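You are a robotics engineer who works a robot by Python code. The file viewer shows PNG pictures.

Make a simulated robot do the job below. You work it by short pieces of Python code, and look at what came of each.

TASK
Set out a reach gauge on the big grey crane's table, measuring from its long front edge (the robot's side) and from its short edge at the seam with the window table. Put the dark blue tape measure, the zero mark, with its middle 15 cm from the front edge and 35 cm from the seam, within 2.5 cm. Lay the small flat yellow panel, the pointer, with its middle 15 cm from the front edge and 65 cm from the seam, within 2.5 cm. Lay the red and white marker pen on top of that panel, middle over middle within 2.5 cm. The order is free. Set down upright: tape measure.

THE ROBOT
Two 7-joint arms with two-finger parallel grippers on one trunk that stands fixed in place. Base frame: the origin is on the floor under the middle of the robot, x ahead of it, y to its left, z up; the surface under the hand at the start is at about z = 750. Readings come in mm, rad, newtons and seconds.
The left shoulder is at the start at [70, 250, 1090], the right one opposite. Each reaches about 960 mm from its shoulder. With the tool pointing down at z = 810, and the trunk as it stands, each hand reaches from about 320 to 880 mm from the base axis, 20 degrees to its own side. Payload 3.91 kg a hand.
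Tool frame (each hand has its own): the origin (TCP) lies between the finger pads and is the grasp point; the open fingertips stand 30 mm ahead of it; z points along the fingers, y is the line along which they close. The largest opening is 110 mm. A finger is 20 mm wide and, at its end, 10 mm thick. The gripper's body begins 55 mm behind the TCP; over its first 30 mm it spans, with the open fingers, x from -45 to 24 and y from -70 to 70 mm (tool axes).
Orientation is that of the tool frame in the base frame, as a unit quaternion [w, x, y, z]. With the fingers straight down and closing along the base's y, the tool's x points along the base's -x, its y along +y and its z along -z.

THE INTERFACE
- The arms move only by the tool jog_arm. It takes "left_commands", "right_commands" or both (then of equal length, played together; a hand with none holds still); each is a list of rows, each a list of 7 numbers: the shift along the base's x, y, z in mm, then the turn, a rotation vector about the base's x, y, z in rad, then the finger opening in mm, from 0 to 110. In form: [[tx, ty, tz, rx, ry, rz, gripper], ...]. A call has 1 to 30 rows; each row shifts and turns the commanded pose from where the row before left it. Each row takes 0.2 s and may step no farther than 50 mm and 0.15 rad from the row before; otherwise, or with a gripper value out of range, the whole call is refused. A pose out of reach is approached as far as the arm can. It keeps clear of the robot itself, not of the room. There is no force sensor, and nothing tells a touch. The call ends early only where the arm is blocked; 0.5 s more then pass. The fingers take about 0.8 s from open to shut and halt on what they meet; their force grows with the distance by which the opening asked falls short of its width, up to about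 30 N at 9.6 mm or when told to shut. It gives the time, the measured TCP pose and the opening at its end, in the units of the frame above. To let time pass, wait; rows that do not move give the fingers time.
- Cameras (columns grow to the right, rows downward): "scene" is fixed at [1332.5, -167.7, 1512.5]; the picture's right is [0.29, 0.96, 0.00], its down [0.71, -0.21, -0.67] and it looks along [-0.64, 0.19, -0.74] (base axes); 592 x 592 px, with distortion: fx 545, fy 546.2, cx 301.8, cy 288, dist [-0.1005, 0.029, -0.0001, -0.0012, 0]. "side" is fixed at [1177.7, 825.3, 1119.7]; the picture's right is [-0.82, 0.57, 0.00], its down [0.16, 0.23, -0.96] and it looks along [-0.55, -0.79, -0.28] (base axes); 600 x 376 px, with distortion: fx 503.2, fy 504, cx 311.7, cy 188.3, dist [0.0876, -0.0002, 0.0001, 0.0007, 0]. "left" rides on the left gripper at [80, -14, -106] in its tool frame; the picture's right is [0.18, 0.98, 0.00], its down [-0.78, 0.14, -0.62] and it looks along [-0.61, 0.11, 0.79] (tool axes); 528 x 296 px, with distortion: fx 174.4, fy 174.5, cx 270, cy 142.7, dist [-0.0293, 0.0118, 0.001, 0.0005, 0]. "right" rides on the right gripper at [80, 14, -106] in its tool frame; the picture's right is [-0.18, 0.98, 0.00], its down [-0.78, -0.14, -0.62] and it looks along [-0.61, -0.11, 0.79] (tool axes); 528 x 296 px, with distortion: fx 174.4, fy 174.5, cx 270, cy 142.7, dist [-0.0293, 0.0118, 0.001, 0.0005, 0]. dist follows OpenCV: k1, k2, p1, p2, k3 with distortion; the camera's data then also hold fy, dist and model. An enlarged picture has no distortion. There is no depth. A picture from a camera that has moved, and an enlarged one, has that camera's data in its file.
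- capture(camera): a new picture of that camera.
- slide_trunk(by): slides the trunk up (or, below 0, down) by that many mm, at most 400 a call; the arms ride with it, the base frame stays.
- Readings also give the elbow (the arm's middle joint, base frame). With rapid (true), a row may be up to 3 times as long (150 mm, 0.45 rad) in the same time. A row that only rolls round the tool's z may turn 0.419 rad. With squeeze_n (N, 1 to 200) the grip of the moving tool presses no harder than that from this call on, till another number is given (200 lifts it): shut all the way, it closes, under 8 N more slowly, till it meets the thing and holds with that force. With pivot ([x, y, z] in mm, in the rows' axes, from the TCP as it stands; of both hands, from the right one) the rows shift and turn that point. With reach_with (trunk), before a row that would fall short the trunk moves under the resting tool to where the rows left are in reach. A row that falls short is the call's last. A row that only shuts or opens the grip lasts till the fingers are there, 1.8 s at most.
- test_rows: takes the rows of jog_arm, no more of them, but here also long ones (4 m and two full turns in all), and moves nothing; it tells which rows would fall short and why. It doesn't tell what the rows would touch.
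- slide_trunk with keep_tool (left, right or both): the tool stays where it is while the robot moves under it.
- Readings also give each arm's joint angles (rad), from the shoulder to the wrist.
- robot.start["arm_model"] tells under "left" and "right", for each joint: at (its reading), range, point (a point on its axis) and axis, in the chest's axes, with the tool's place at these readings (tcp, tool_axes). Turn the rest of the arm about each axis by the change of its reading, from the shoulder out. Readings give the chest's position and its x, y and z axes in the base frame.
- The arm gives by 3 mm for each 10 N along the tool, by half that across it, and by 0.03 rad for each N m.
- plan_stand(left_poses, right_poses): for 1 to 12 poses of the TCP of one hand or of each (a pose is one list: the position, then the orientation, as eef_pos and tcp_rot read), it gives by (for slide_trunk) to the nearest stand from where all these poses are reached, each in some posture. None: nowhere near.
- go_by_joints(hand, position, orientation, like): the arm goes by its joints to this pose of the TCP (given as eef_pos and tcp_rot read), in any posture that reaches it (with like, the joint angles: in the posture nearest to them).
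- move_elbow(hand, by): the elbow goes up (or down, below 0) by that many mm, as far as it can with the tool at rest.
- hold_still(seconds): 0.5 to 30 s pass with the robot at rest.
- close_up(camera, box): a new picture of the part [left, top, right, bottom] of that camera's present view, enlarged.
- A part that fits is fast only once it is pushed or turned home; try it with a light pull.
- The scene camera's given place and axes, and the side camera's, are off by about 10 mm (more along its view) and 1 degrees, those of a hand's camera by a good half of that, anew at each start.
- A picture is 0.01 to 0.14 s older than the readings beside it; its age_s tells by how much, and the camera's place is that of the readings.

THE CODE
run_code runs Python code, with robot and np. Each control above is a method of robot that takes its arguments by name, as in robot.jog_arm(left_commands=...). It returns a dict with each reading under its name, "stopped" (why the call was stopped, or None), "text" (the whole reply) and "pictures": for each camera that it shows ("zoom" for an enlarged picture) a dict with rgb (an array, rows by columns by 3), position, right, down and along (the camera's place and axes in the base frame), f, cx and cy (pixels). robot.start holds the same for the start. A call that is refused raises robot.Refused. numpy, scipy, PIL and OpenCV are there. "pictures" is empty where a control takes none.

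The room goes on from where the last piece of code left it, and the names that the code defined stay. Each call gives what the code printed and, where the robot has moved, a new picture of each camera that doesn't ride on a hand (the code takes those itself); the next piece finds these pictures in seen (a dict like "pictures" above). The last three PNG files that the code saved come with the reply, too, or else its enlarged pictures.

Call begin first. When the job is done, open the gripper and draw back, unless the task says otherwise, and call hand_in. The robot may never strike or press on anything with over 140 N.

Request:
begin()

```text
The code runs in /workdir/runs/start0.
clock: 0.0
left_eef_pos: [656.1, 289.0, 990.6]
left_tcp_rot: [-0.001, 0.001, 1.0, -0.001]
left_width: 109.9
left_joint angles: [1.346, 0.689, -0.958, 1.503, 1.342, -2.012, 0.705]
left_elbow: [385.0, 493.2, 1027.6]
right_eef_pos: [633.0, -280.0, 949.5]
right_tcp_rot: [0.0, 0.0, 1.0, 0.0]
right_width: 110.4
right_joint angles: [1.276, 0.74, -0.993, 1.614, -1.789, 1.944, -2.372]
right_elbow: [368.8, -506.1, 1012.1]
trunk travel left (down, up): [-525.0, 415.0]
chest position: [4.2, 0.1, 1089.3]
chest axes: [[1.0, -0.0002, -0.0044], [0.0002, 1.0, 0.0], [0.0044, 0.0, 1.0]]
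at 0 s; pictures: scene, side
```

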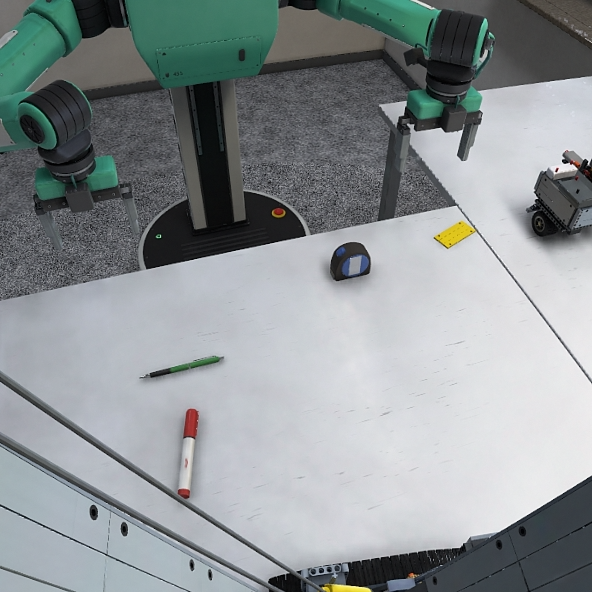

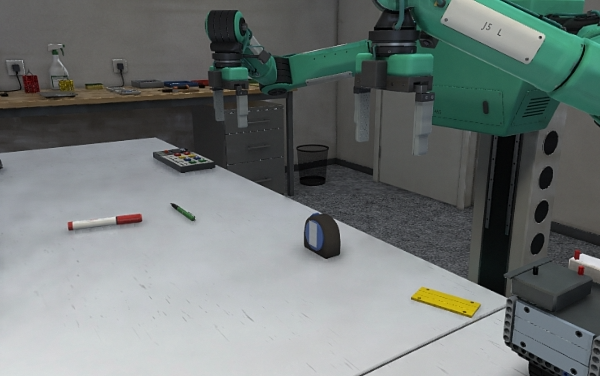

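```python
import cv2, numpy as np
from PIL import Image
print(robot.start.keys())
for k,v in robot.start['pictures'].items():
    print(k,{a:(b if a!='rgb' else b.shape) for a,b in v.items()})
L=robot.capture(camera='left'); R=robot.capture(camera='right')
print(L['text']); 
for n,p in (('left',L),('right',R)):
    v=p['pictures'][n]
    print({a:(b if a!='rgb' else b.shape) for a,b in v.items()})
    Image.fromarray(v['rgb']).resize((1056,592),Image.LANCZOS).save(n+'.png')
Image.fromarray(robot.start['pictures']['scene']['rgb']).resize((1184,1184),Image.LANCZOS).save('scene.png')
```

```text
dict_keys(['stopped', 'text', 'clock', 'left_eef_pos', 'left_tcp_rot', 'left_width', 'left_joint angles', 'left_elbow', 'right_eef_pos', 'right_tcp_rot', 'right_width', 'right_joint angles', 'right_elbow', 'trunk travel left (down, up)', 'chest position', 'chest axes', 'pictures', 'arm_model'])
scene {'position': array([1332.5, -167.7, 1512.5]), 'right': array([0.2884, 0.9575, 0.    ]), 'down': array([ 0.7083, -0.2133, -0.6729]), 'along': array([-0.6443,  0.1941, -0.7397]), 'f': 545.0, 'cx': 301.8, 'cy': 288.0, 'fy': 546.2, 'dist': array([-1.005e-01,  2.900e-02, -1.000e-04, -1.200e-03,  0.000e+00]), 'model': 'radial', 'age_s': 0.023, 'rgb': (592, 592, 3)}
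right {'position': array([ 555. , -267.1, 1056.5]), 'right': array([ 0.1788,  0.9838, -0.0019]), 'down': array([ 0.7759, -0.1399,  0.6151]), 'along': array([ 0.6049, -0.1114, -0.7885]), 'f': 174.4, 'cx': 270.0, 'cy': 142.7, 'fy': 174.5, 'dist': array([-0.0293,  0.0118,  0.001 ,  0.0005,  0.    ]), 'model': 'radial', 'age_s': 0.056, 'rgb': (296, 528, 3)}
left {'position': array([ 576.7,  273.7, 1097. ]), 'right': array([-0.1764,  0.9843,  0.0012]), 'down': array([0.7769, 0.1385, 0.6143]), 'along': array([ 0.6045,  0.1093, -0.7891]), 'f': 174.4, 'cx': 270.0, 'cy': 142.7, 'fy': 174.5, 'dist': array([-0.0293,  0.0118,  0.001 ,  0.0005,  0.    ]), 'model': 'radial', 'age_s': 0.05, 'rgb': (296, 528, 3)}
side {'position': array([1177.7,  825.3, 1119.7]), 'right': array([-0.8199,  0.5725,  0.    ]), 'down': array([ 0.162 ,  0.2321, -0.9591]), 'along': array([-0.549 , -0.7864, -0.2831]), 'f': 503.2, 'cx': 311.7, 'cy': 188.3, 'fy': 504.0, 'dist': array([ 0.0876, -0.0002,  0.0001,  0.0007,  0.    ]), 'model': 'radial', 'age_s': 0.051, 'rgb': (376, 600, 3)}
taken
{'position': array([ 576.7,  273.7, 1097. ]), 'right': array([-0.1764,  0.9843,  0.0012]), 'down': array([0.7769, 0.1385, 0.6143]), 'along': array([ 0.6045,  0.1093, -0.7891]), 'f': 174.4, 'cx': 270.0, 'cy': 142.7, 'fy': 174.5, 'dist': array([-0.0293,  0.0118,  0.001 ,  0.0005,  0.    ]), 'model': 'radial', 'age_s': 0.05, 'rgb': (296, 528, 3)}
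{'position': array([ 555. , -267.1, 1056.5]), 'right': array([ 0.1788,  0.9838, -0.0019]), 'down': array([ 0.7759, -0.1399,  0.6151]), 'along': array([ 0.6049, -0.1114, -0.7885]), 'f': 174.4, 'cx': 270.0, 'cy': 142.7, 'fy': 174.5, 'dist': array([-0.0293,  0.0118,  0.001 ,  0.0005,  0.    ]), 'model': 'radial', 'age_s': 0.056, 'rgb': (296, 528, 3)}
at 0 s; pictures: left.png, right.png, scene.png
```

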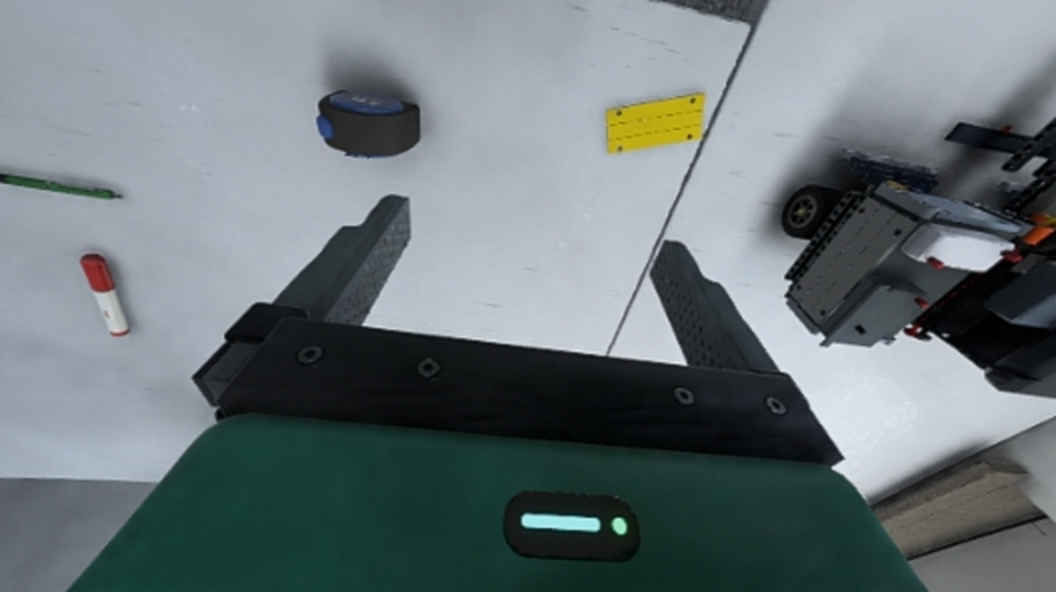

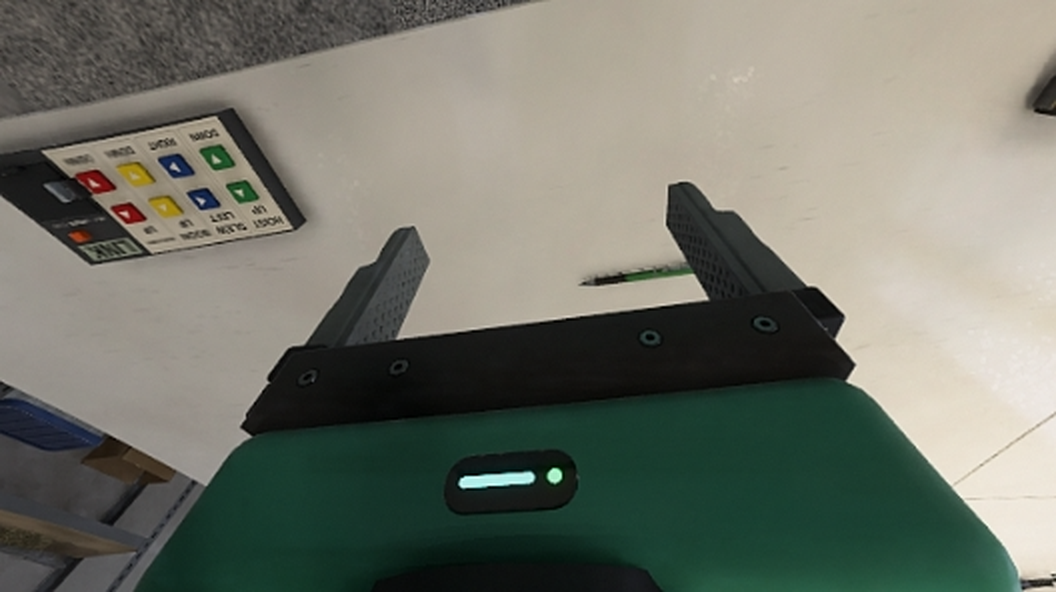

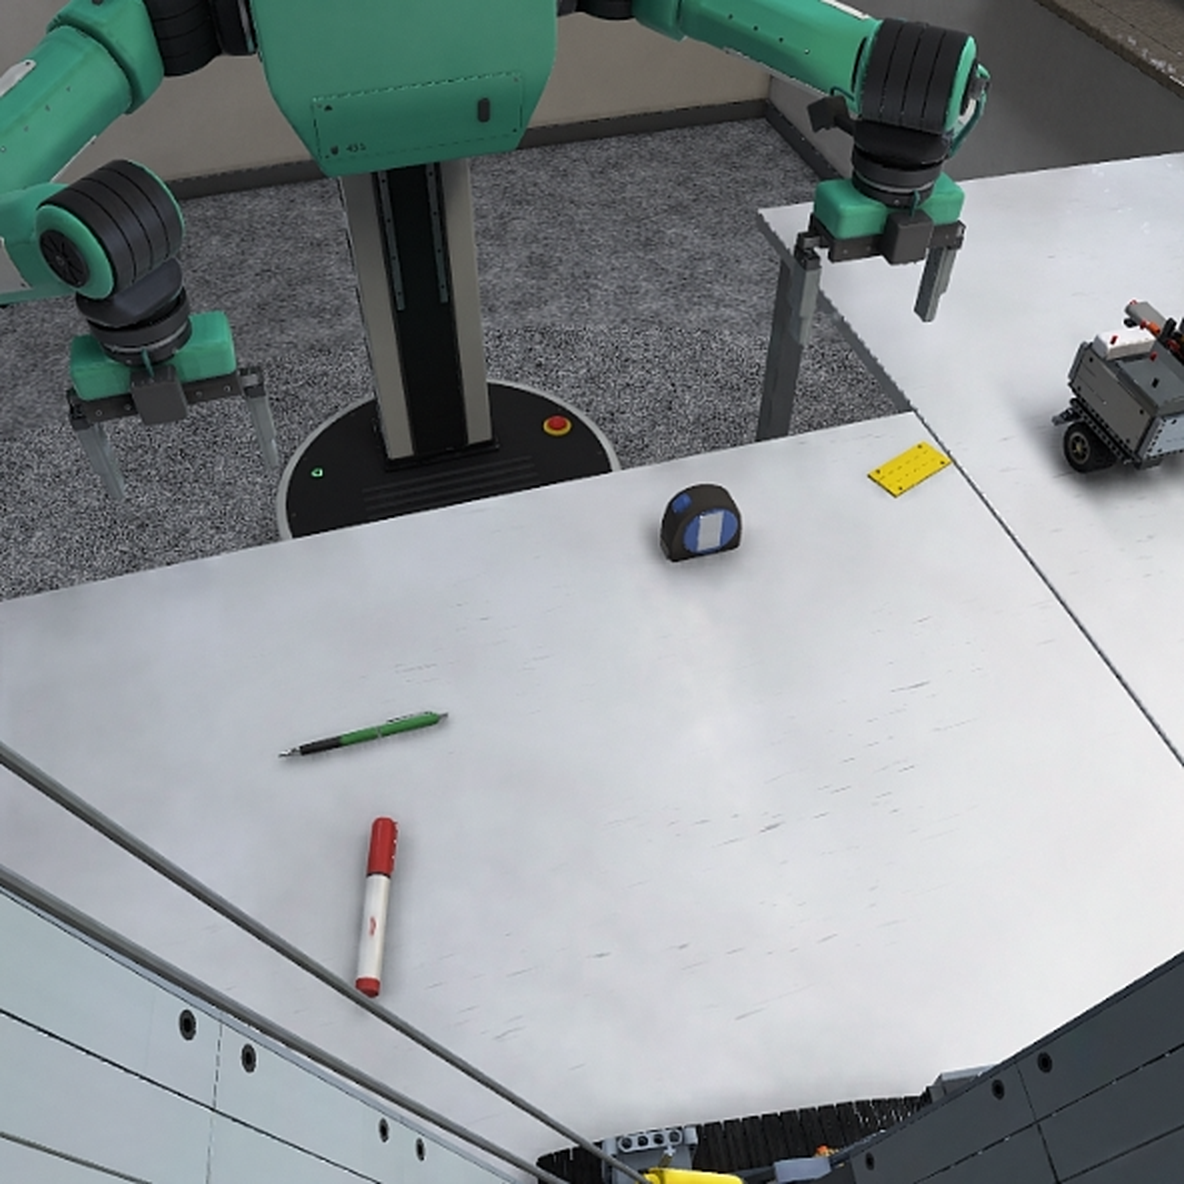

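```python
def K(c): return np.array([[c['f'],0,c['cx']],[0,c.get('fy',c['f']),c['cy']],[0,0,1.]])
def Dd(c):
    d=c.get('dist',None)
    return np.zeros(5) if d is None else np.array(d,float)
def Rm(c): return np.array([c['right'],c['down'],c['along']],float)
def ray(c,u,v):
    p=cv2.undistortPointsIter(np.array([[[u,v]]],float),K(c),Dd(c),None,None,(3,50,1e-9))[0,0]
    d=Rm(c).T@np.array([p[0],p[1],1.]); return d/np.linalg.norm(d)
def onz(c,u,v,z=750):
    d=ray(c,u,v); o=np.array(c['position'],float); return o+d*(z-o[2])/d[2]
def proj(c,P):
    P=np.atleast_2d(np.array(P,float)); X=(P-c['position'])@Rm(c).T
    return cv2.projectPoints(X,np.zeros(3),np.zeros(3),K(c),Dd(c))[0][:,0]
def tri(obs):
    A=np.zeros((3,3));b=np.zeros(3)
    for c,u,v in obs:
        d=ray(c,u,v);M=np.eye(3)-np.outer(d,d);A+=M;b+=M@np.array(c['position'])
    P=np.linalg.solve(A,b)
    return P,[np.round(proj(c,P)[0]-[u,v],1) for c,u,v in obs]
np.set_printoptions(precision=1,suppress=True)
S0=robot.start['pictures']['scene'];D0=robot.start['pictures']['side'];L0=L['pictures']['left'];R0=R['pictures']['right']
print('scene front',[onz(S0,u/2,v/2) for u,v in [(0,602),(300,537),(620,470),(912,411)]])
print('scene seam',[onz(S0,u/2,v/2) for u,v in [(912,411),(1050,590),(1184,765)]])
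print('left seam',[onz(L0,u/2,v/2) for u,v in [(753,25),(680,195),(608,355)]], 'front',onz(L0,650/2,0))
print('right front',[onz(R0,u/2,v/2) for u,v in [(0,118),(270,62),(545,0)]])
print('panel',onz(S0,454.5,234.5),onz(L0,328,61.5),onz(D0,446,301.5), tri([(S0,454.5,234.5),(L0,328,61.5),(D0,446,301.5)]))
print('marker',onz(S0,192,410,758),onz(S0,184,495,758),onz(L0,46,128,758),onz(L0,60,166,758))
print('green',onz(S0,140,378,755),onz(S0,224,358,755))
z=robot.close_up(camera='scene',box=[310,180,490,300]); Image.fromarray(z['pictures']['zoom']['rgb']).save('a.png')
z=robot.close_up(camera='side',box=[280,195,520,345]); Image.fromarray(z['pictures']['zoom']['rgb']).save('b.png')
z=robot.close_up(camera='left',box=[140,0,390,120]); Image.fromarray(z['pictures']['zoom']['rgb']).save('c.png')
print({a:(b if a!='rgb' else b.shape) for a,b in z['pictures']['zoom'].items()})
```

```text
scene front [array([ 534.8, -527. ,  750. ]), array([ 532.6, -238.8,  750. ]), array([531.1,  91.5, 750. ]), array([530.5, 431.7, 750. ])]
scene seam [array([530.5, 431.7, 750. ]), array([808.1, 434. , 750. ]), array([1014.2,  437.8,  750. ])]
left seam [array([550.1, 443.8, 750. ]), array([697.6, 445.8, 750. ]), array([954.4, 445.1, 750. ])] front [550.3 356.3 750. ]
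right front [array([ 542.2, -710.7,  750. ]), array([ 543.7, -472.6,  750. ]), array([ 546. , -262.6,  750. ])]
panel [615.8 382.9 750. ] [634.8 394.3 750. ] [634.2 390.4 750. ] (array([628.4, 386.4, 752.9]), [array([4.6, 2.6]), array([-2.4, -4.1]), array([ 0.6, -3.9])])
marker [ 872.6 -208.7  758. ] [1004.7 -242.3  758. ] [ 884.7 -204.   758. ] [1019.8 -243.5  758. ]
green [ 787.5 -282.1  755. ] [ 787.4 -140.6  755. ]
{'position': array([ 576.7,  273.7, 1097. ]), 'right': array([-0.2,  1. ,  0. ]), 'down': array([0.8, 0.1, 0.6]), 'along': array([ 0.6,  0.1, -0.8]), 'f': 361.1, 'cx': 274.8, 'cy': 322.4, 'age_s': 0.05, 'rgb': (296, 528, 3)}
at 0 s; pictures: a.png, b.png, c.png
```

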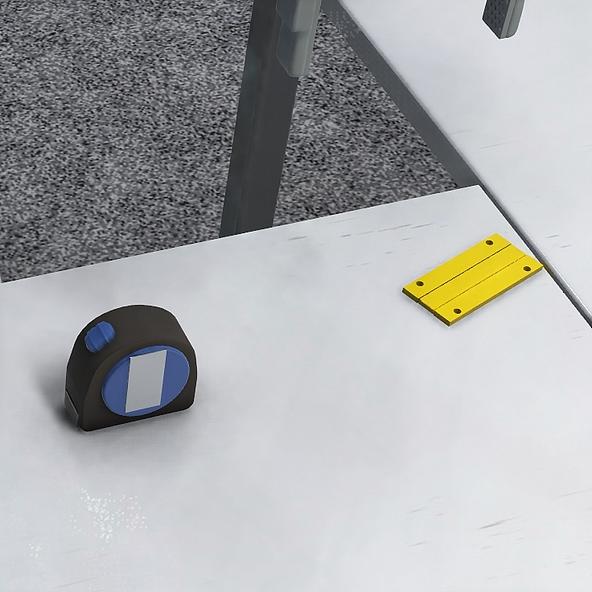

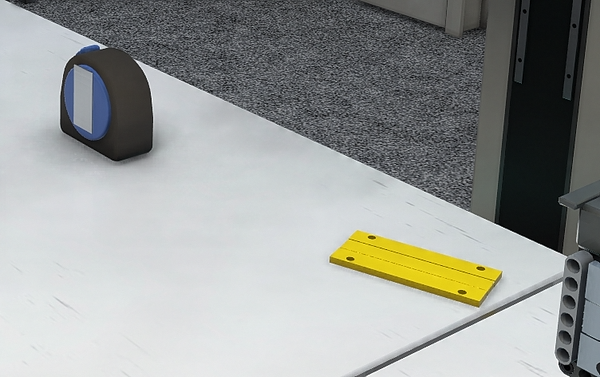

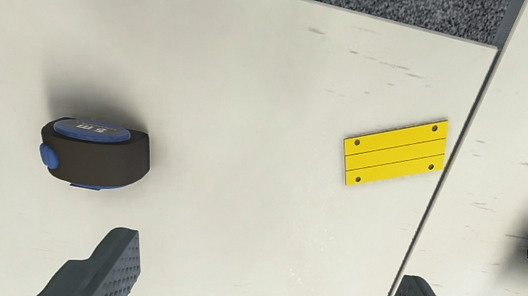

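```python
from scipy.spatial.transform import Rotation as Rot
np.set_printoptions(precision=3,suppress=True)
for h in ('left','right'):
    m=robot.start['arm_model'][h]
    print(h,m if not isinstance(m,dict) else {k:v for k,v in m.items()})
RD=np.diag([-1.,1,-1])
def q2R(q): return Rot.from_quat([q[1],q[2],q[3],q[0]]).as_matrix()
def R2q(R):
    q=Rot.from_matrix(R).as_quat(); return [q[3],q[0],q[1],q[2]]
def ori(yaw=0,pitch=0,roll=0):
    # pitch>0: fingers lean toward the yawed +x
    return Rot.from_euler('z',yaw,degrees=True).as_matrix()@Rot.from_euler('y',-pitch,degrees=True).as_matrix()@Rot.from_euler('x',roll,degrees=True).as_matrix()@RD
st=dict(robot.start)
def pose(h): return np.array(st[h+'_eef_pos'],float),q2R(st[h+'_tcp_rot'])
def test(h,wps):
    p,Rr=pose(h);rows=[]
    for P,Q in wps:
        rows.append(list(map(float,np.r_[np.array(P)-p,Rot.from_matrix(Q@Rr.T).as_rotvec(),110])));p,Rr=np.array(P,float),Q
    r=robot.test_rows(**{h+'_commands':rows}); return r['text']
for y in (-90,90):
    print(y,test('left',[([650,160,900],ori(y)),([650,160,790],ori(y)),([695,93,790],ori(y))]))
for y in (-70,110):
    print(y,test('left',[([634,394,900],ori(y)),([634,394,781],ori(y)),([634,394,900],ori(y)),([695,-207,900],ori(y)),([695,-207,781],ori(y))]))
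print(test('left',[([634,394,900],ori(-70)),([634,394,781],ori(-70)),([634,394,900],ori(-70)),([695,-207,900],ori(0)),([695,-207,781],ori(0))]))
for p in (0,10,20,30):
    print(p,test('right',[([900,-223,880],ori(-15,p)),([952,-223,776],ori(-15,p))]))
```

```text
left {'at': [1.34478, 0.69028, -0.95888, 1.50273, 1.34198, -2.01306, 0.70581], 'range': [[-1.15192, 2.96706], [-0.40143, 2.56563], [-2.56563, 2.56563], [0.03491, 2.51327], [-2.86234, 2.86234], [-2.00713, 2.00713], [-3.00197, 3.00197]], 'point': [[65.2, 174.4, 0.6], [65.2, 250.0, 0.6], [155.4, 326.4, -19.7], [378.8, 492.1, -58.2], [474.0, 436.2, -10.9], [646.2, 288.7, 98.1], [646.6, 288.7, 43.1]], 'axis': [[0.0, -1.0, 0.0], [0.2197, 0.0, 0.9756], [-0.7522, -0.6367, 0.1694], [0.1769, -0.4429, -0.8789], [-0.6844, 0.5864, -0.4333], [-0.6487, -0.761, -0.0052], [-0.0078, -0.0002, 1.0]], 'slides': [False, False, False, False, False, False, False], 'tcp': [647.6, 288.7, -91.9], 'tool_axes': [[-1.0, 0.0001, -0.0078], [0.0001, 1.0, 0.0002], [0.0078, 0.0002, -1.0]]}
right {'at': [1.27584, 0.73932, -0.99397, 1.61373, -1.78949, 1.94377, -2.3726], 'range': [[-1.15192, 2.96706], [-0.40143, 2.56563], [-2.56563, 2.56563], [0.03491, 2.51327], [-2.86234, 2.86234], [-2.00713, 2.00713], [-3.00197, 3.00197]], 'point': [[65.2, -174.4, 0.6], [65.2, -250.0, 0.6], [150.1, -330.8, -24.8], [362.3, -507.1, -76.8], [455.9, -443.4, -37.0], [623.6, -280.4, 56.0], [624.0, -280.4, 1.0]], 'axis': [[0.0, -1.0, 0.0], [-0.2865, 0.0, -0.9581], [0.708, -0.6738, -0.2117], [-0.112, -0.403, 0.9083], [0.6663, 0.6477, 0.3695], [-0.6953, 0.7187, -0.0057], [0.0079, -0.0002, -1.0]], 'slides': [False, False, False, False, False, False, False], 'tcp': [625.1, -280.5, -134.0], 'tool_axes': [[-1.0, 0.0001, -0.0079], [0.0001, 1.0, -0.0002], [0.0079, -0.0002, -1.0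]]}
-90 every row is in reach
90 every row is in reach
-70 left hand would fall short: row 4, 5 (row 4: joint 2 at its end (1 is at the shoulder); short by 17.0 mm and 0.0 rad; no clear posture reaches the last pose from here; it does with the tool turned by [-0.489, -0.175, 0.0] rad about the base axes; with reach_with the robot looks for a place from which the rows are in reach)
110 left hand would fall short: row 4, 5 (row 4: joint 2 at its end (1 is at the shoulder); short by 18.0 mm and 0.0 rad; no clear posture reaches the last pose from here; it does with the tool turned by [-0.489, -0.175, 0.0] rad about the base axes; with reach_with the robot looks for a place from which the rows are in reach)
left hand would fall short: row 4, 5 (row 4: joint 2 at its end (1 is at the shoulder); short by 19.0 mm and 0.035 rad; no clear posture reaches the last pose from here; it does with the tool turned by [-0.367, -0.367, 0.0] rad about the base axes; with reach_with the robot looks for a place from which the rows are in reach)
0 right hand would fall short: row 1, 2 (row 1: the arm is stretched; short by 62.0 mm and 0.052 rad; no clear posture reaches the last pose from here; with reach_with the robot looks for a place from which the rows are in reach)
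10 right hand would fall short: row 1, 2 (row 1: joint 4 at its end (1 is at the shoulder); short by 32.0 mm and 0.035 rad; no clear posture reaches the last pose from here; with reach_with the robot looks for a place from which the rows are in reach)
20 right hand would fall short: row 2 (row 2: joint 4 at its end (1 is at the shoulder); short by 107.0 mm and 0.0 rad; no clear posture reaches the last pose from here; with reach_with the robot looks for a place from which the rows are in reach)
30 right hand would fall short: row 2 (row 2: the arm is stretched; short by 58.0 mm and 0.0 rad; no clear posture reaches the last pose from here; with reach_with the robot looks for a place from which the rows are in reach)
at 0 s; pictures: scene, side
```

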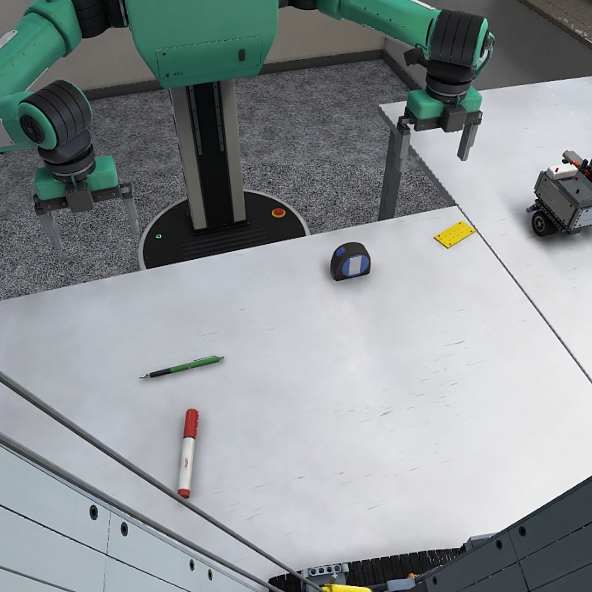

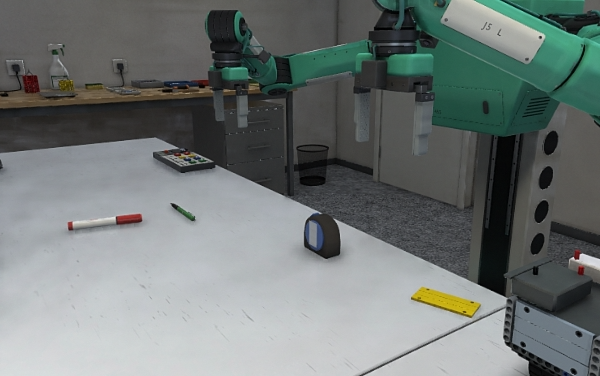

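```python
from scipy.spatial.transform import Slerp
grip={'left':110,'right':110}
def upd(r):
    for k,v in r.items():
        if k!='pictures': st[k]=v
    return r
def mkrows(p,Rr,P,Q,g,step,rstep,ease=True):
    d=np.array(P,float)-p; rv=Rot.from_matrix(Q@Rr.T).as_rotvec()
    n=int(max(1,np.ceil(np.linalg.norm(d)/step),np.ceil(np.linalg.norm(rv)/rstep)))
    w=np.ones(n)
    if ease and n>=2:
        w=np.r_[0.4,np.ones(n),0.6,0.25]
    w=w/w.sum()
    return [list(map(float,np.r_[d*a,rv*a,g])) for a in w]
def go(h,P,Q=None,g=None,step=30,rstep=0.12,quiet=False,**kw):
    p,Rr=pose(h)
    if Q is None: Q=Rr
    if g is not None: grip[h]=g
    rows=mkrows(p,Rr,P,Q,grip[h],step,rstep)
    for i in range(0,len(rows),30):
        r=upd(robot.jog_arm(**{h+'_commands':rows[i:i+30]},**kw))
        if r['stopped']: print('STOPPED',r['stopped']); break
    p,Rr=pose(h)
    if not quiet: print(h,p,'err',p-np.array(P),'rot err',Rot.from_matrix(Rr@Q.T).as_rotvec(),'w',st[h+'_width'])
    return r
views=[]
def cap(h,name=None,sc=2):
    c=robot.capture(camera=h)['pictures'][h]
    if h in('left','right'): c['tp'],c['tR']=pose(h)
    c['cam']=h
    views.append(c)
    if name: Image.fromarray(c['rgb']).resize((c['rgb'].shape[1]*sc,c['rgb'].shape[0]*sc),Image.LANCZOS).save(name+'.png')
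    return c
def zoom(h,box,name=None,sc=1):
    c=robot.close_up(camera=h,box=[int(round(b)) for b in box])['pictures']['zoom']
    if h in('left','right'): c['tp'],c['tR']=pose(h)
    c['cam']=h
    if name: Image.fromarray(c['rgb']).resize((c['rgb'].shape[1]*sc,c['rgb'].shape[0]*sc),Image.LANCZOS).save(name+'.png')
    return c
V0=cap('left')
r=go('left',[640,370,900],ori(0)); print(r['text'])
V1=cap('left','a')
go('left',[640,370,900],ori(-70))
V2=cap('left','b')
go('left',[634,394,850],ori(-70))
V3=cap('left','c')
```

```text
left [639.1 369.9 903. ] err [-0.9 -0.1  3. ] rot err [-0.002  0.002 -0.002] w 109.9
clock: 2.8
left_eef_pos: [639.1, 369.9, 903.0]
left_tcp_rot: [-0.001, 0.001, 1.0, -0.001]
left_width: 109.9
left_joint angles: [1.312, 0.918, -1.18, 1.553, 1.407, -1.747, 0.59]
left_elbow: [318.7, 557.3, 1032.2]
right_eef_pos: [633.2, -280.2, 948.9]
right_tcp_rot: [0.0, 0.0, 1.0, 0.0]
right_width: 110.4
right_joint angles: [1.274, 0.738, -0.995, 1.613, -1.791, 1.943, -2.374]
right_elbow: [366.8, -506.6, 1012.6]
left joints allow a turn about the tool's z of: [3.491, -2.443]
trunk travel left (down, up): [-525.0, 415.0]
chest position: [5.1, 0.2, 1091.0]
chest axes: [[1.0, 0.0, -0.0042], [0.0, 1.0, -0.0003], [0.0042, 0.0003, 1.0]]
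left [638.8 369.1 900.1] err [-1.2 -0.9  0.1] rot err [-0.006 -0.001  0.006] w 109.9
left [636.2 394.9 848.6] err [ 2.2  0.9 -1.4] rot err [ 0.003  0.    -0.004] w 109.9
at 7 s; pictures: scene, side, a.png, b.png, c.png
```

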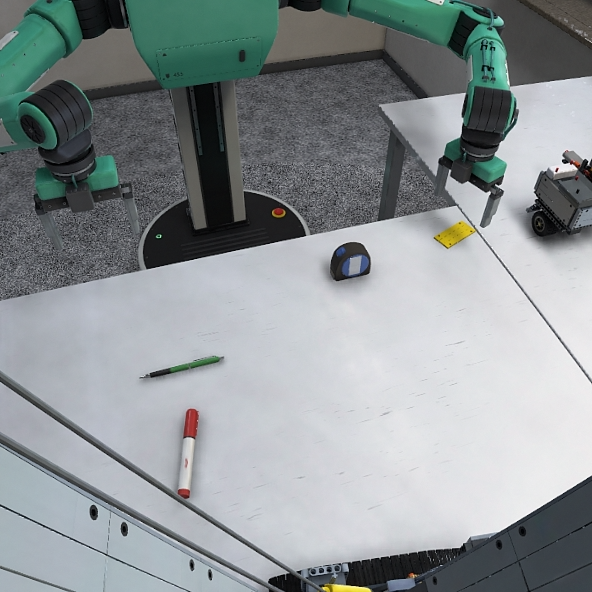

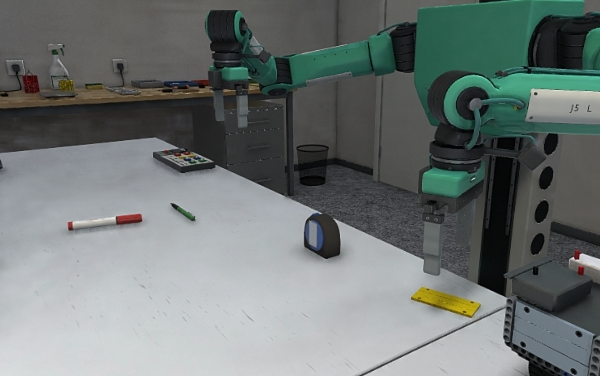

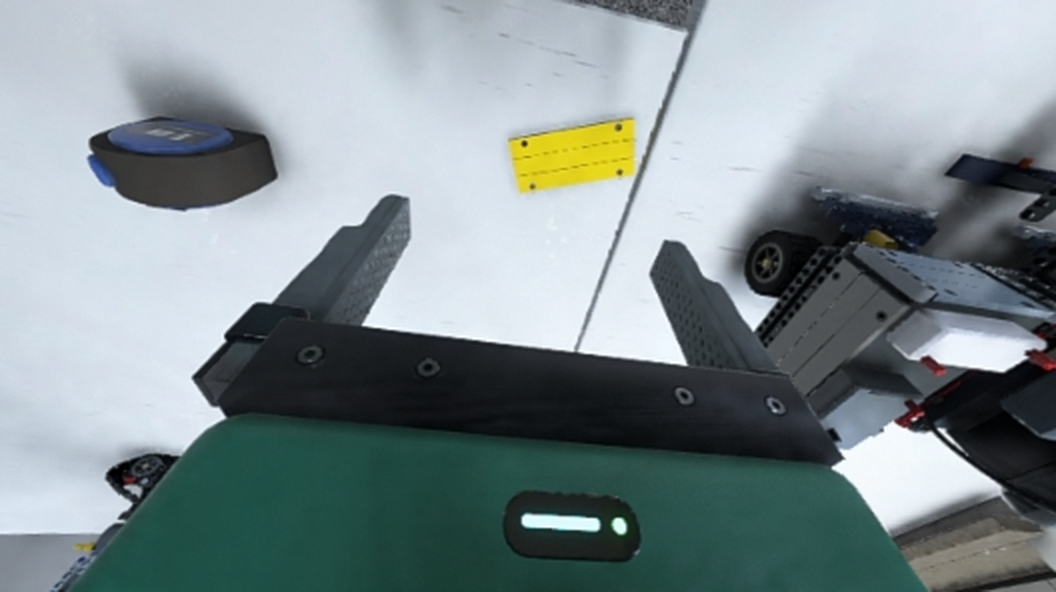

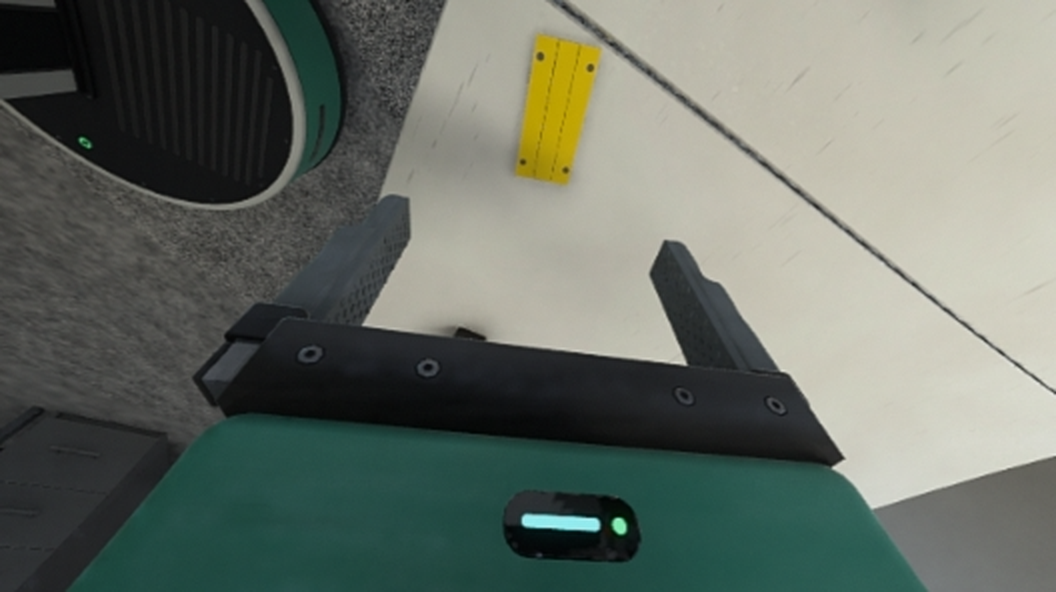

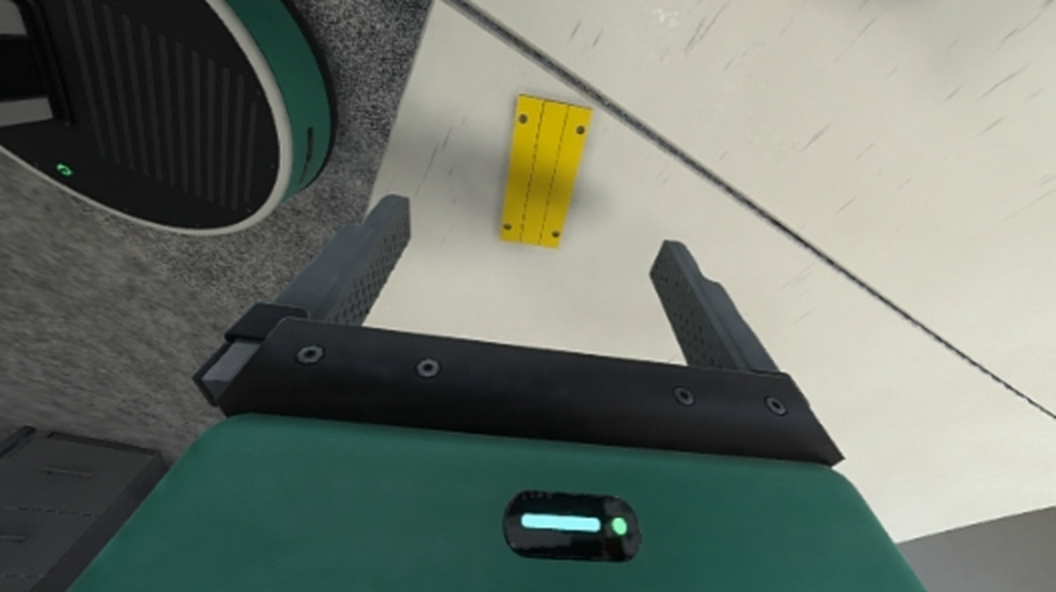

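```python
def holes(c):
    im=c['rgb'].astype(float)
    ye=(np.minimum(im[...,0],im[...,1])-im[...,2])
    m=(ye>60).astype(np.uint8)
    n,lab,stt,cen=cv2.connectedComponentsWithStats(m)
    m=cv2.morphologyEx(m,cv2.MORPH_CLOSE,np.ones((5,5),np.uint8))
    n,lab,stt,cen=cv2.connectedComponentsWithStats(m)
    i=1+np.argmax(stt[1:,4]); 
    pts=np.argwhere(lab==i)[:,::-1]
    hull=cv2.convexHull(pts.astype(np.int32)); M=np.zeros_like(m); cv2.fillConvexPoly(M,hull,1)
    M=cv2.erode(M,np.ones((3,3),np.uint8))
    lum=im[...,:2].mean(2)
    bg=cv2.morphologyEx(lum.astype(np.float32),cv2.MORPH_CLOSE,np.ones((21,21),np.uint8))
    dk=(1-lum/np.maximum(bg,1))*M
    dk=cv2.morphologyEx(dk.astype(np.float32),cv2.MORPH_OPEN,np.ones((3,3),np.uint8))
    n,lab,stt,cen=cv2.connectedComponentsWithStats((dk>0.28).astype(np.uint8))
    o=np.argsort(-stt[1:,4])[:4]+1
    out=[]
    for i in o:
        yy,xx=np.nonzero(lab==i);w=dk[yy,xx];out.append([(xx*w).sum()/w.sum(),(yy*w).sum()/w.sum()])
    return np.array(out),hull[:,0]
def zoom_at(h,P,half=45,name=None,sc=1):
    c=cap(h); u,v=proj(c,P)[0]; H,W=c['rgb'].shape[:2]
    hw=half*W/H
    u=np.clip(u,hw,W-hw);v=np.clip(v,half,H-half)
    return c,zoom(h,[u-hw,v-half,u+hw,v+half],name,sc)
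PZ=[]
PP=[634,394,753]
def take(name=None,half=50):
    c,z=zoom_at('left',PP,half,name,2); hs,_=holes(z); PZ.append((z,hs)); 
    print(np.round([onz(z,u,v,753) for u,v in hs],1)[:,:2].tolist())
take('a')
go('left',[600,370,880],ori(-70,-0,0),quiet=True);take()
go('left',[670,330,900],ori(-110),quiet=True);take()
go('left',[620,330,930],ori(-50),quiet=True);take()
go('left',[634,394,850],ori(0),quiet=True);take('b')
go('left',[560,394,880],ori(0),quiet=True);take()
go('left',[620,310,880],ori(0),quiet=True);take()
go('left',[620,370,880],ori(60),quiet=True);take()
go('left',[620,370,880],ori(105),quiet=True);take('c')
```

```text
[[610.2, 421.4], [640.1, 432.1], [632.3, 359.0], [662.3, 369.8]]
[[608.9, 422.5], [638.5, 433.2], [630.9, 360.7], [660.6, 371.4]]
[[609.2, 425.2], [661.7, 373.5], [631.5, 362.7]]
[[609.0, 419.9], [638.6, 430.6], [631.1, 358.1], [660.9, 368.7]]
[[609.8, 420.6], [632.2, 358.3], [639.8, 431.2], [662.2, 369.0]]
[[609.5, 419.5], [631.9, 357.6], [639.2, 430.1], [661.8, 368.2]]
[[610.1, 419.2], [632.4, 357.3], [639.9, 429.8], [662.3, 368.0]]
[[635.7, 357.3], [665.7, 368.0], [613.5, 419.2], [643.4, 430.0]]
[[635.8, 357.0], [665.7, 367.8], [643.4, 429.8], [613.6, 418.9]]
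at 25 s; pictures: scene, side, a.png, b.png, c.png
```

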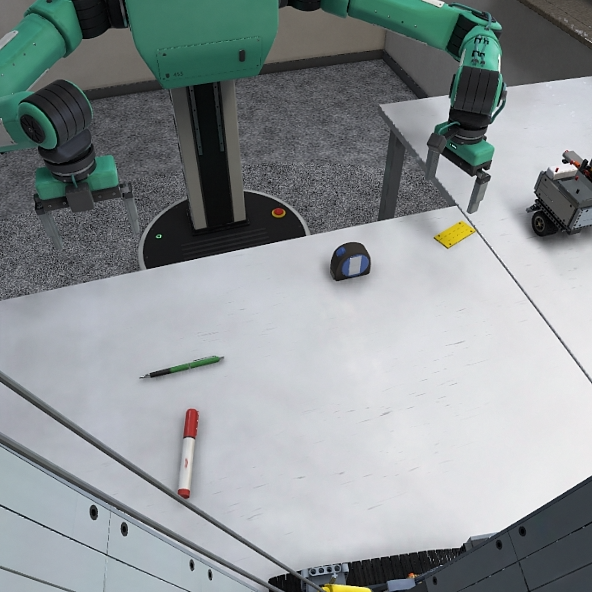

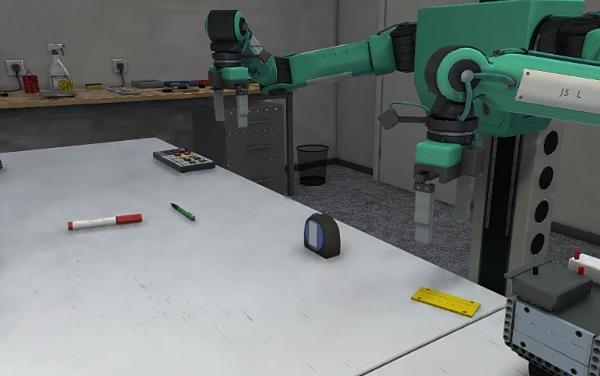

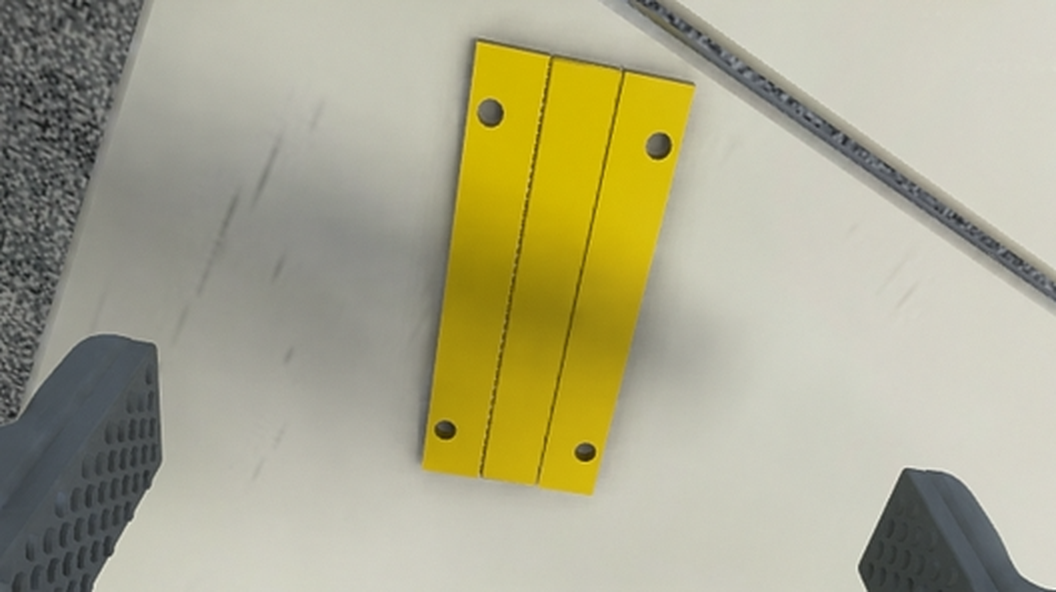

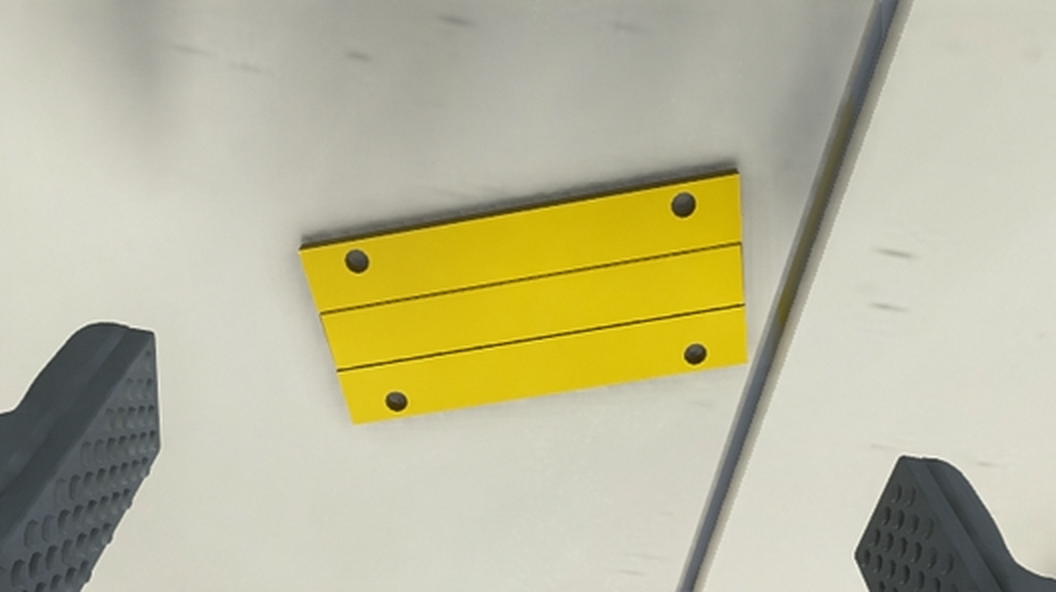

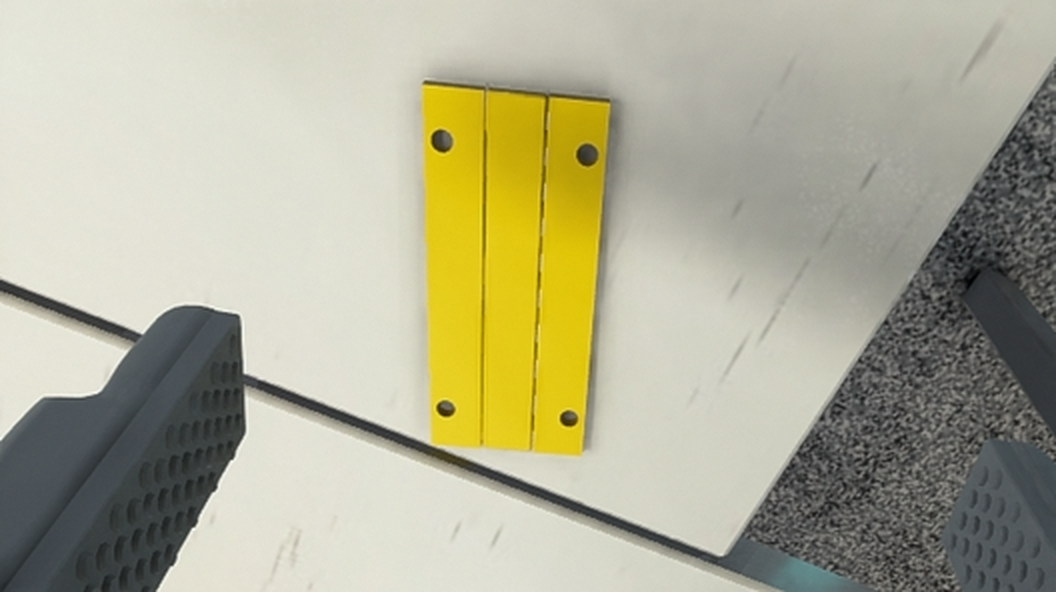

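```python
from scipy.optimize import least_squares
H0=np.array([[610,421],[640,431],[632,359],[662,369]],float)
def corr(c,x):
    c=dict(c); tR=c['tR']
    dR=tR@Rot.from_rotvec(x[3:6]).as_matrix()@tR.T
    c['position']=np.array(c['position'])+tR@x[:3]
    for k in('right','down','along'): c[k]=dR@np.array(c[k])
    return c
obs=[]
for z,hs in PZ:
    for u,v in hs:
        p=onz(z,u,v,753)[:2]; j=np.argmin(np.linalg.norm(H0-p,axis=1)); obs.append((z,j,u,v))
def res(x):
    out=[]
    for z,j,u,v in obs:
        c=corr(z,x); P=np.r_[x[7+2*j:9+2*j],x[6]]
        out+=list((onz(c,u,v,x[6])-P)[:2]/0.7)
    return np.r_[out,x[:3]/4,x[3:6]/0.008]
s=least_squares(res,np.r_[np.zeros(6),753,H0.ravel()],x_scale=np.r_[1,1,1,.005,.005,.005,np.ones(9)])
print(s.x, np.sqrt(np.mean(s.fun**2))); print(np.sqrt(np.diag(np.linalg.inv(s.jac.T@s.jac))))
XL=s.x[:6].copy(); HH=s.x[7:].reshape(4,2); print(HH.mean(0), np.degrees(np.arctan2(*(HH[0]+HH[1]-HH[2]-HH[3])[::-1])))
zt=s.x[6]
c=corr(PZ[-1][0],XL)
cs=np.array([onz(c,u/2,v/2,zt) for u,v in [(423,83),(610,101),(583,455),(432,444)]]);print(cs,np.linalg.norm(cs-np.roll(cs,1,0),axis=1))
print('corner',onz(c,724/2,555/2,zt-3),'front',onz(c,1056/2,60/2,zt-3),'seam',onz(c,0,279/2,zt-3))
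```

```text
[ -1.069  -1.555   1.814  -0.014  -0.003  -0.003 752.171 611.536 421.235
 641.459 431.883 633.809 359.274 663.684 370.001] 0.9567442790461773
[0.914 0.999 3.931 0.004 0.004 0.003 4.004 0.303 0.314 0.339 0.341 0.247
 0.247 0.282 0.273]
[637.622 395.598] 109.76418887725688
[[670.389 359.475 752.171]
 [633.471 345.981 752.171]
 [603.108 428.423 752.171]
 [640.427 442.05  752.171]] [87.843 39.307 87.855 39.73 ]
corner [551.62  443.82  749.171] front [551.407 299.227 749.171] seam [747.446 443.875 749.171]
at 25 s; pictures: none, as the robot has not moved
```

```python
go('left',[620,370,880],ori(0),quiet=True)
go('left',[660,380,860],ori(0,25));take('a')
go('left',[620,380,870],ori(0,0,30));take('b')
go('left',[630,340,870],ori(60,25));take('c')
go('left',[620,370,880],ori(0),quiet=True)
obs=[]
for z,hs in PZ:
    for u,v in hs:
        p=onz(z,u,v,753)[:2]; j=np.argmin(np.linalg.norm(H0-p,axis=1))
        if np.linalg.norm(H0[j]-p)<10: obs.append((z,j,u,v))
s=least_squares(res,np.r_[np.zeros(6),753,H0.ravel()],x_scale=np.r_[1,1,1,.005,.005,.005,np.ones(9)])
print(s.x, np.sqrt(np.mean(s.fun**2))); print(np.sqrt(np.diag(np.linalg.inv(s.jac.T@s.jac))))
XL=s.x[:6].copy(); HH=s.x[7:].reshape(4,2); print(HH.mean(0), np.degrees(np.arctan2(*(HH[0]+HH[1]-HH[2]-HH[3])[::-1])))
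```

```text
left [660.3 379.7 860.5] err [ 0.3 -0.3  0.5] rot err [-0.004  0.003 -0.001] w 109.9
[[608.4, 419.9], [613.5, 392.1], [630.5, 358.3], [638.0, 430.4]]
left [619.9 379.9 870.4] err [-0.1 -0.1  0.4] rot err [-0.002 -0.001 -0.004] w 109.9
[[632.1, 357.8], [641.7, 356.0], [609.7, 420.0], [662.1, 368.5]]
left [629.5 341.1 871.2] err [-0.5  1.1  1.2] rot err [0.003 0.005 0.003] w 109.9
[[634.3, 356.9], [664.4, 367.6], [612.2, 418.8], [642.2, 429.5]]
[ -2.472  -1.611   0.863  -0.014   0.002  -0.004 753.41  611.445 421.112
 641.205 431.688 633.698 359.338 663.545 370.046] 0.9422696553982471
[0.795 0.797 0.687 0.003 0.003 0.002 0.671 0.243 0.293 0.275 0.314 0.218
 0.22  0.251 0.247]
[637.473 395.546] 109.86557249866854
at 39 s; pictures: scene, side, a.png, b.png, c.png
```

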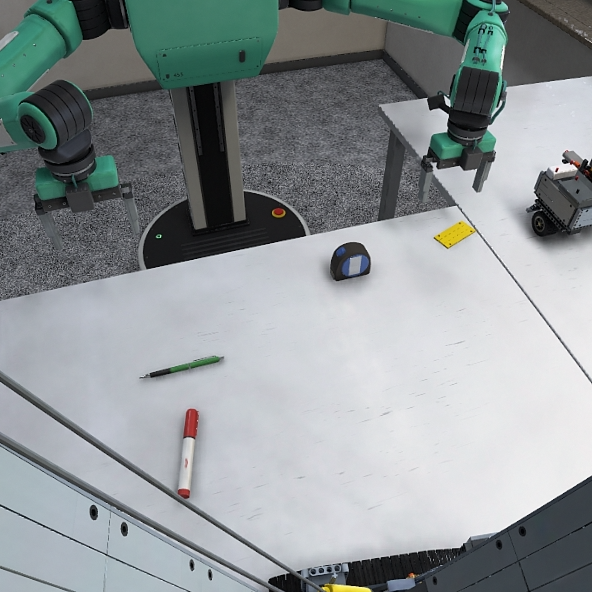

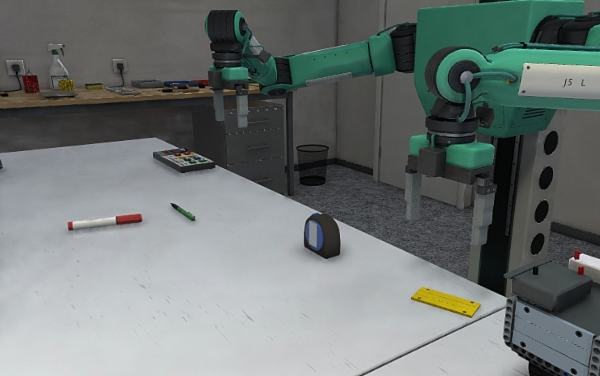

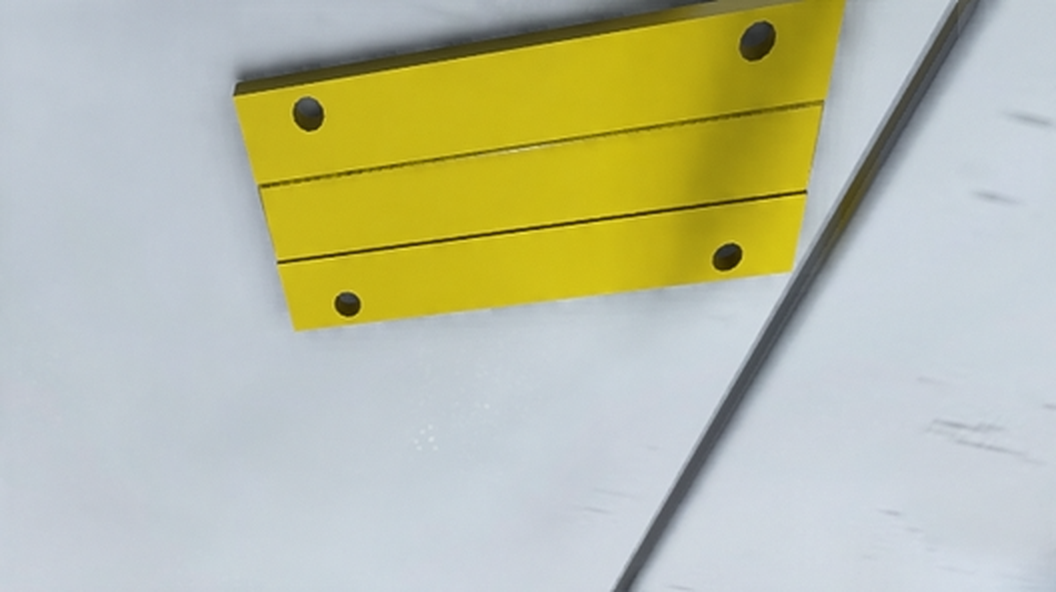

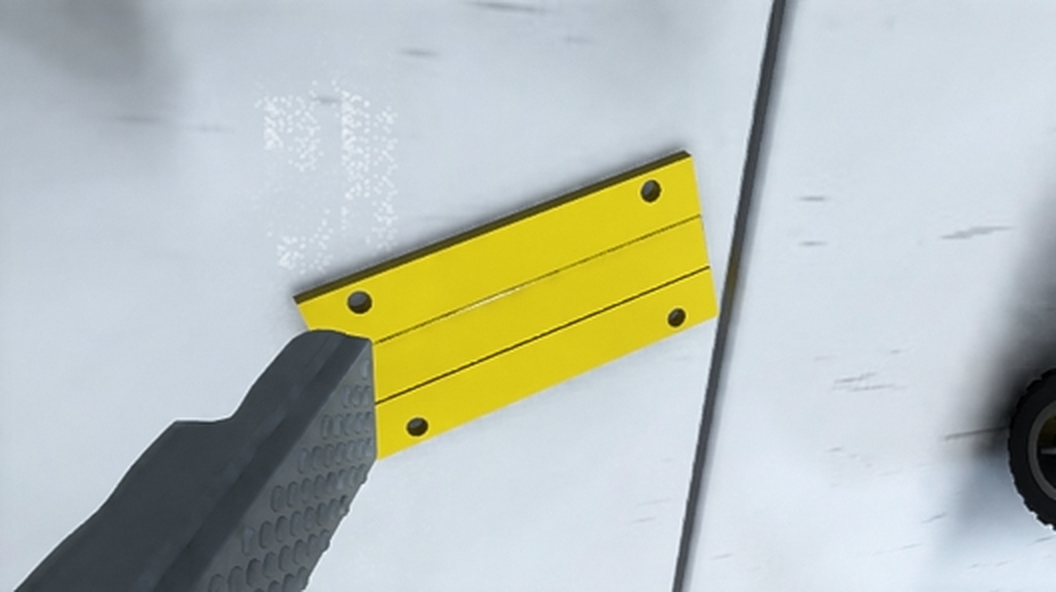

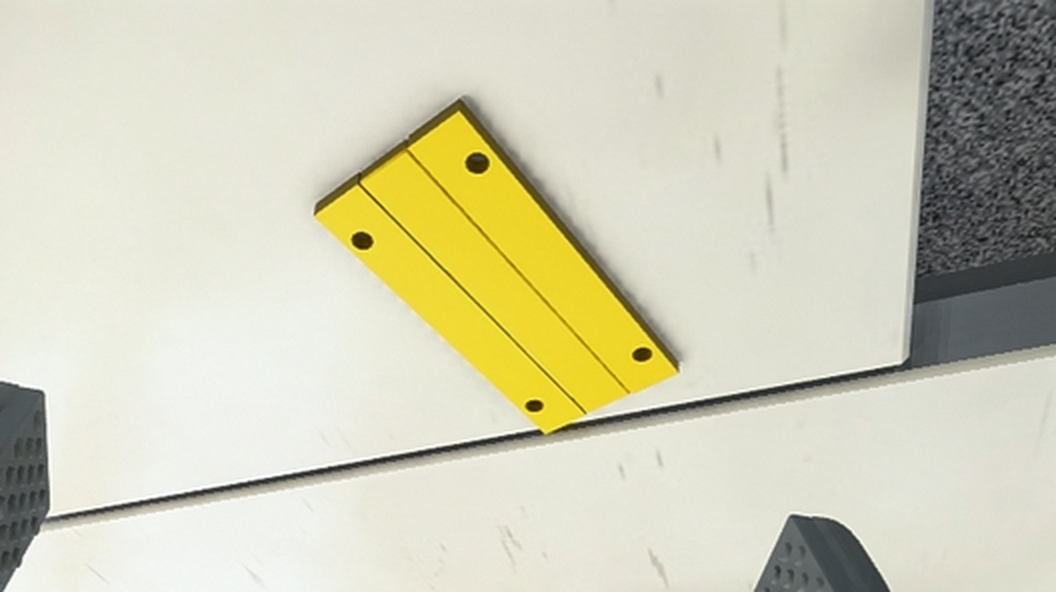

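```python
print('vehicle wheel',onz(S0,533,230,760),onz(S0,545,237,750))
go('left',[637.5,395.5,860],ori(-70.1),g=62)
go('left',[637.5,395.5,800],ori(-70.1),step=15)
go('left',[637.5,395.5,786],ori(-70.1),step=5)
c=cap('left','a')
z=zoom('side',[390,220,520,330],'b')
z=zoom('scene',[415,175,505,265],'c')
```

```text
vehicle wheel [659.766 545.376 760.   ] [677.496 567.583 750.   ]
left [637.5 395.2 858.4] err [ 0.  -0.3 -1.6] rot err [0.003 0.    0.001] w 62.3
left [637.4 394.7 800.8] err [-0.1 -0.8  0.8] rot err [0.006 0.001 0.001] w 62.3
left [639.1 397.2 785.5] err [ 1.6  1.7 -0.5] rot err [-0.011 -0.002  0.003] w 62.3
at 45 s; pictures: scene, side, a.png, b.png, c.png
```

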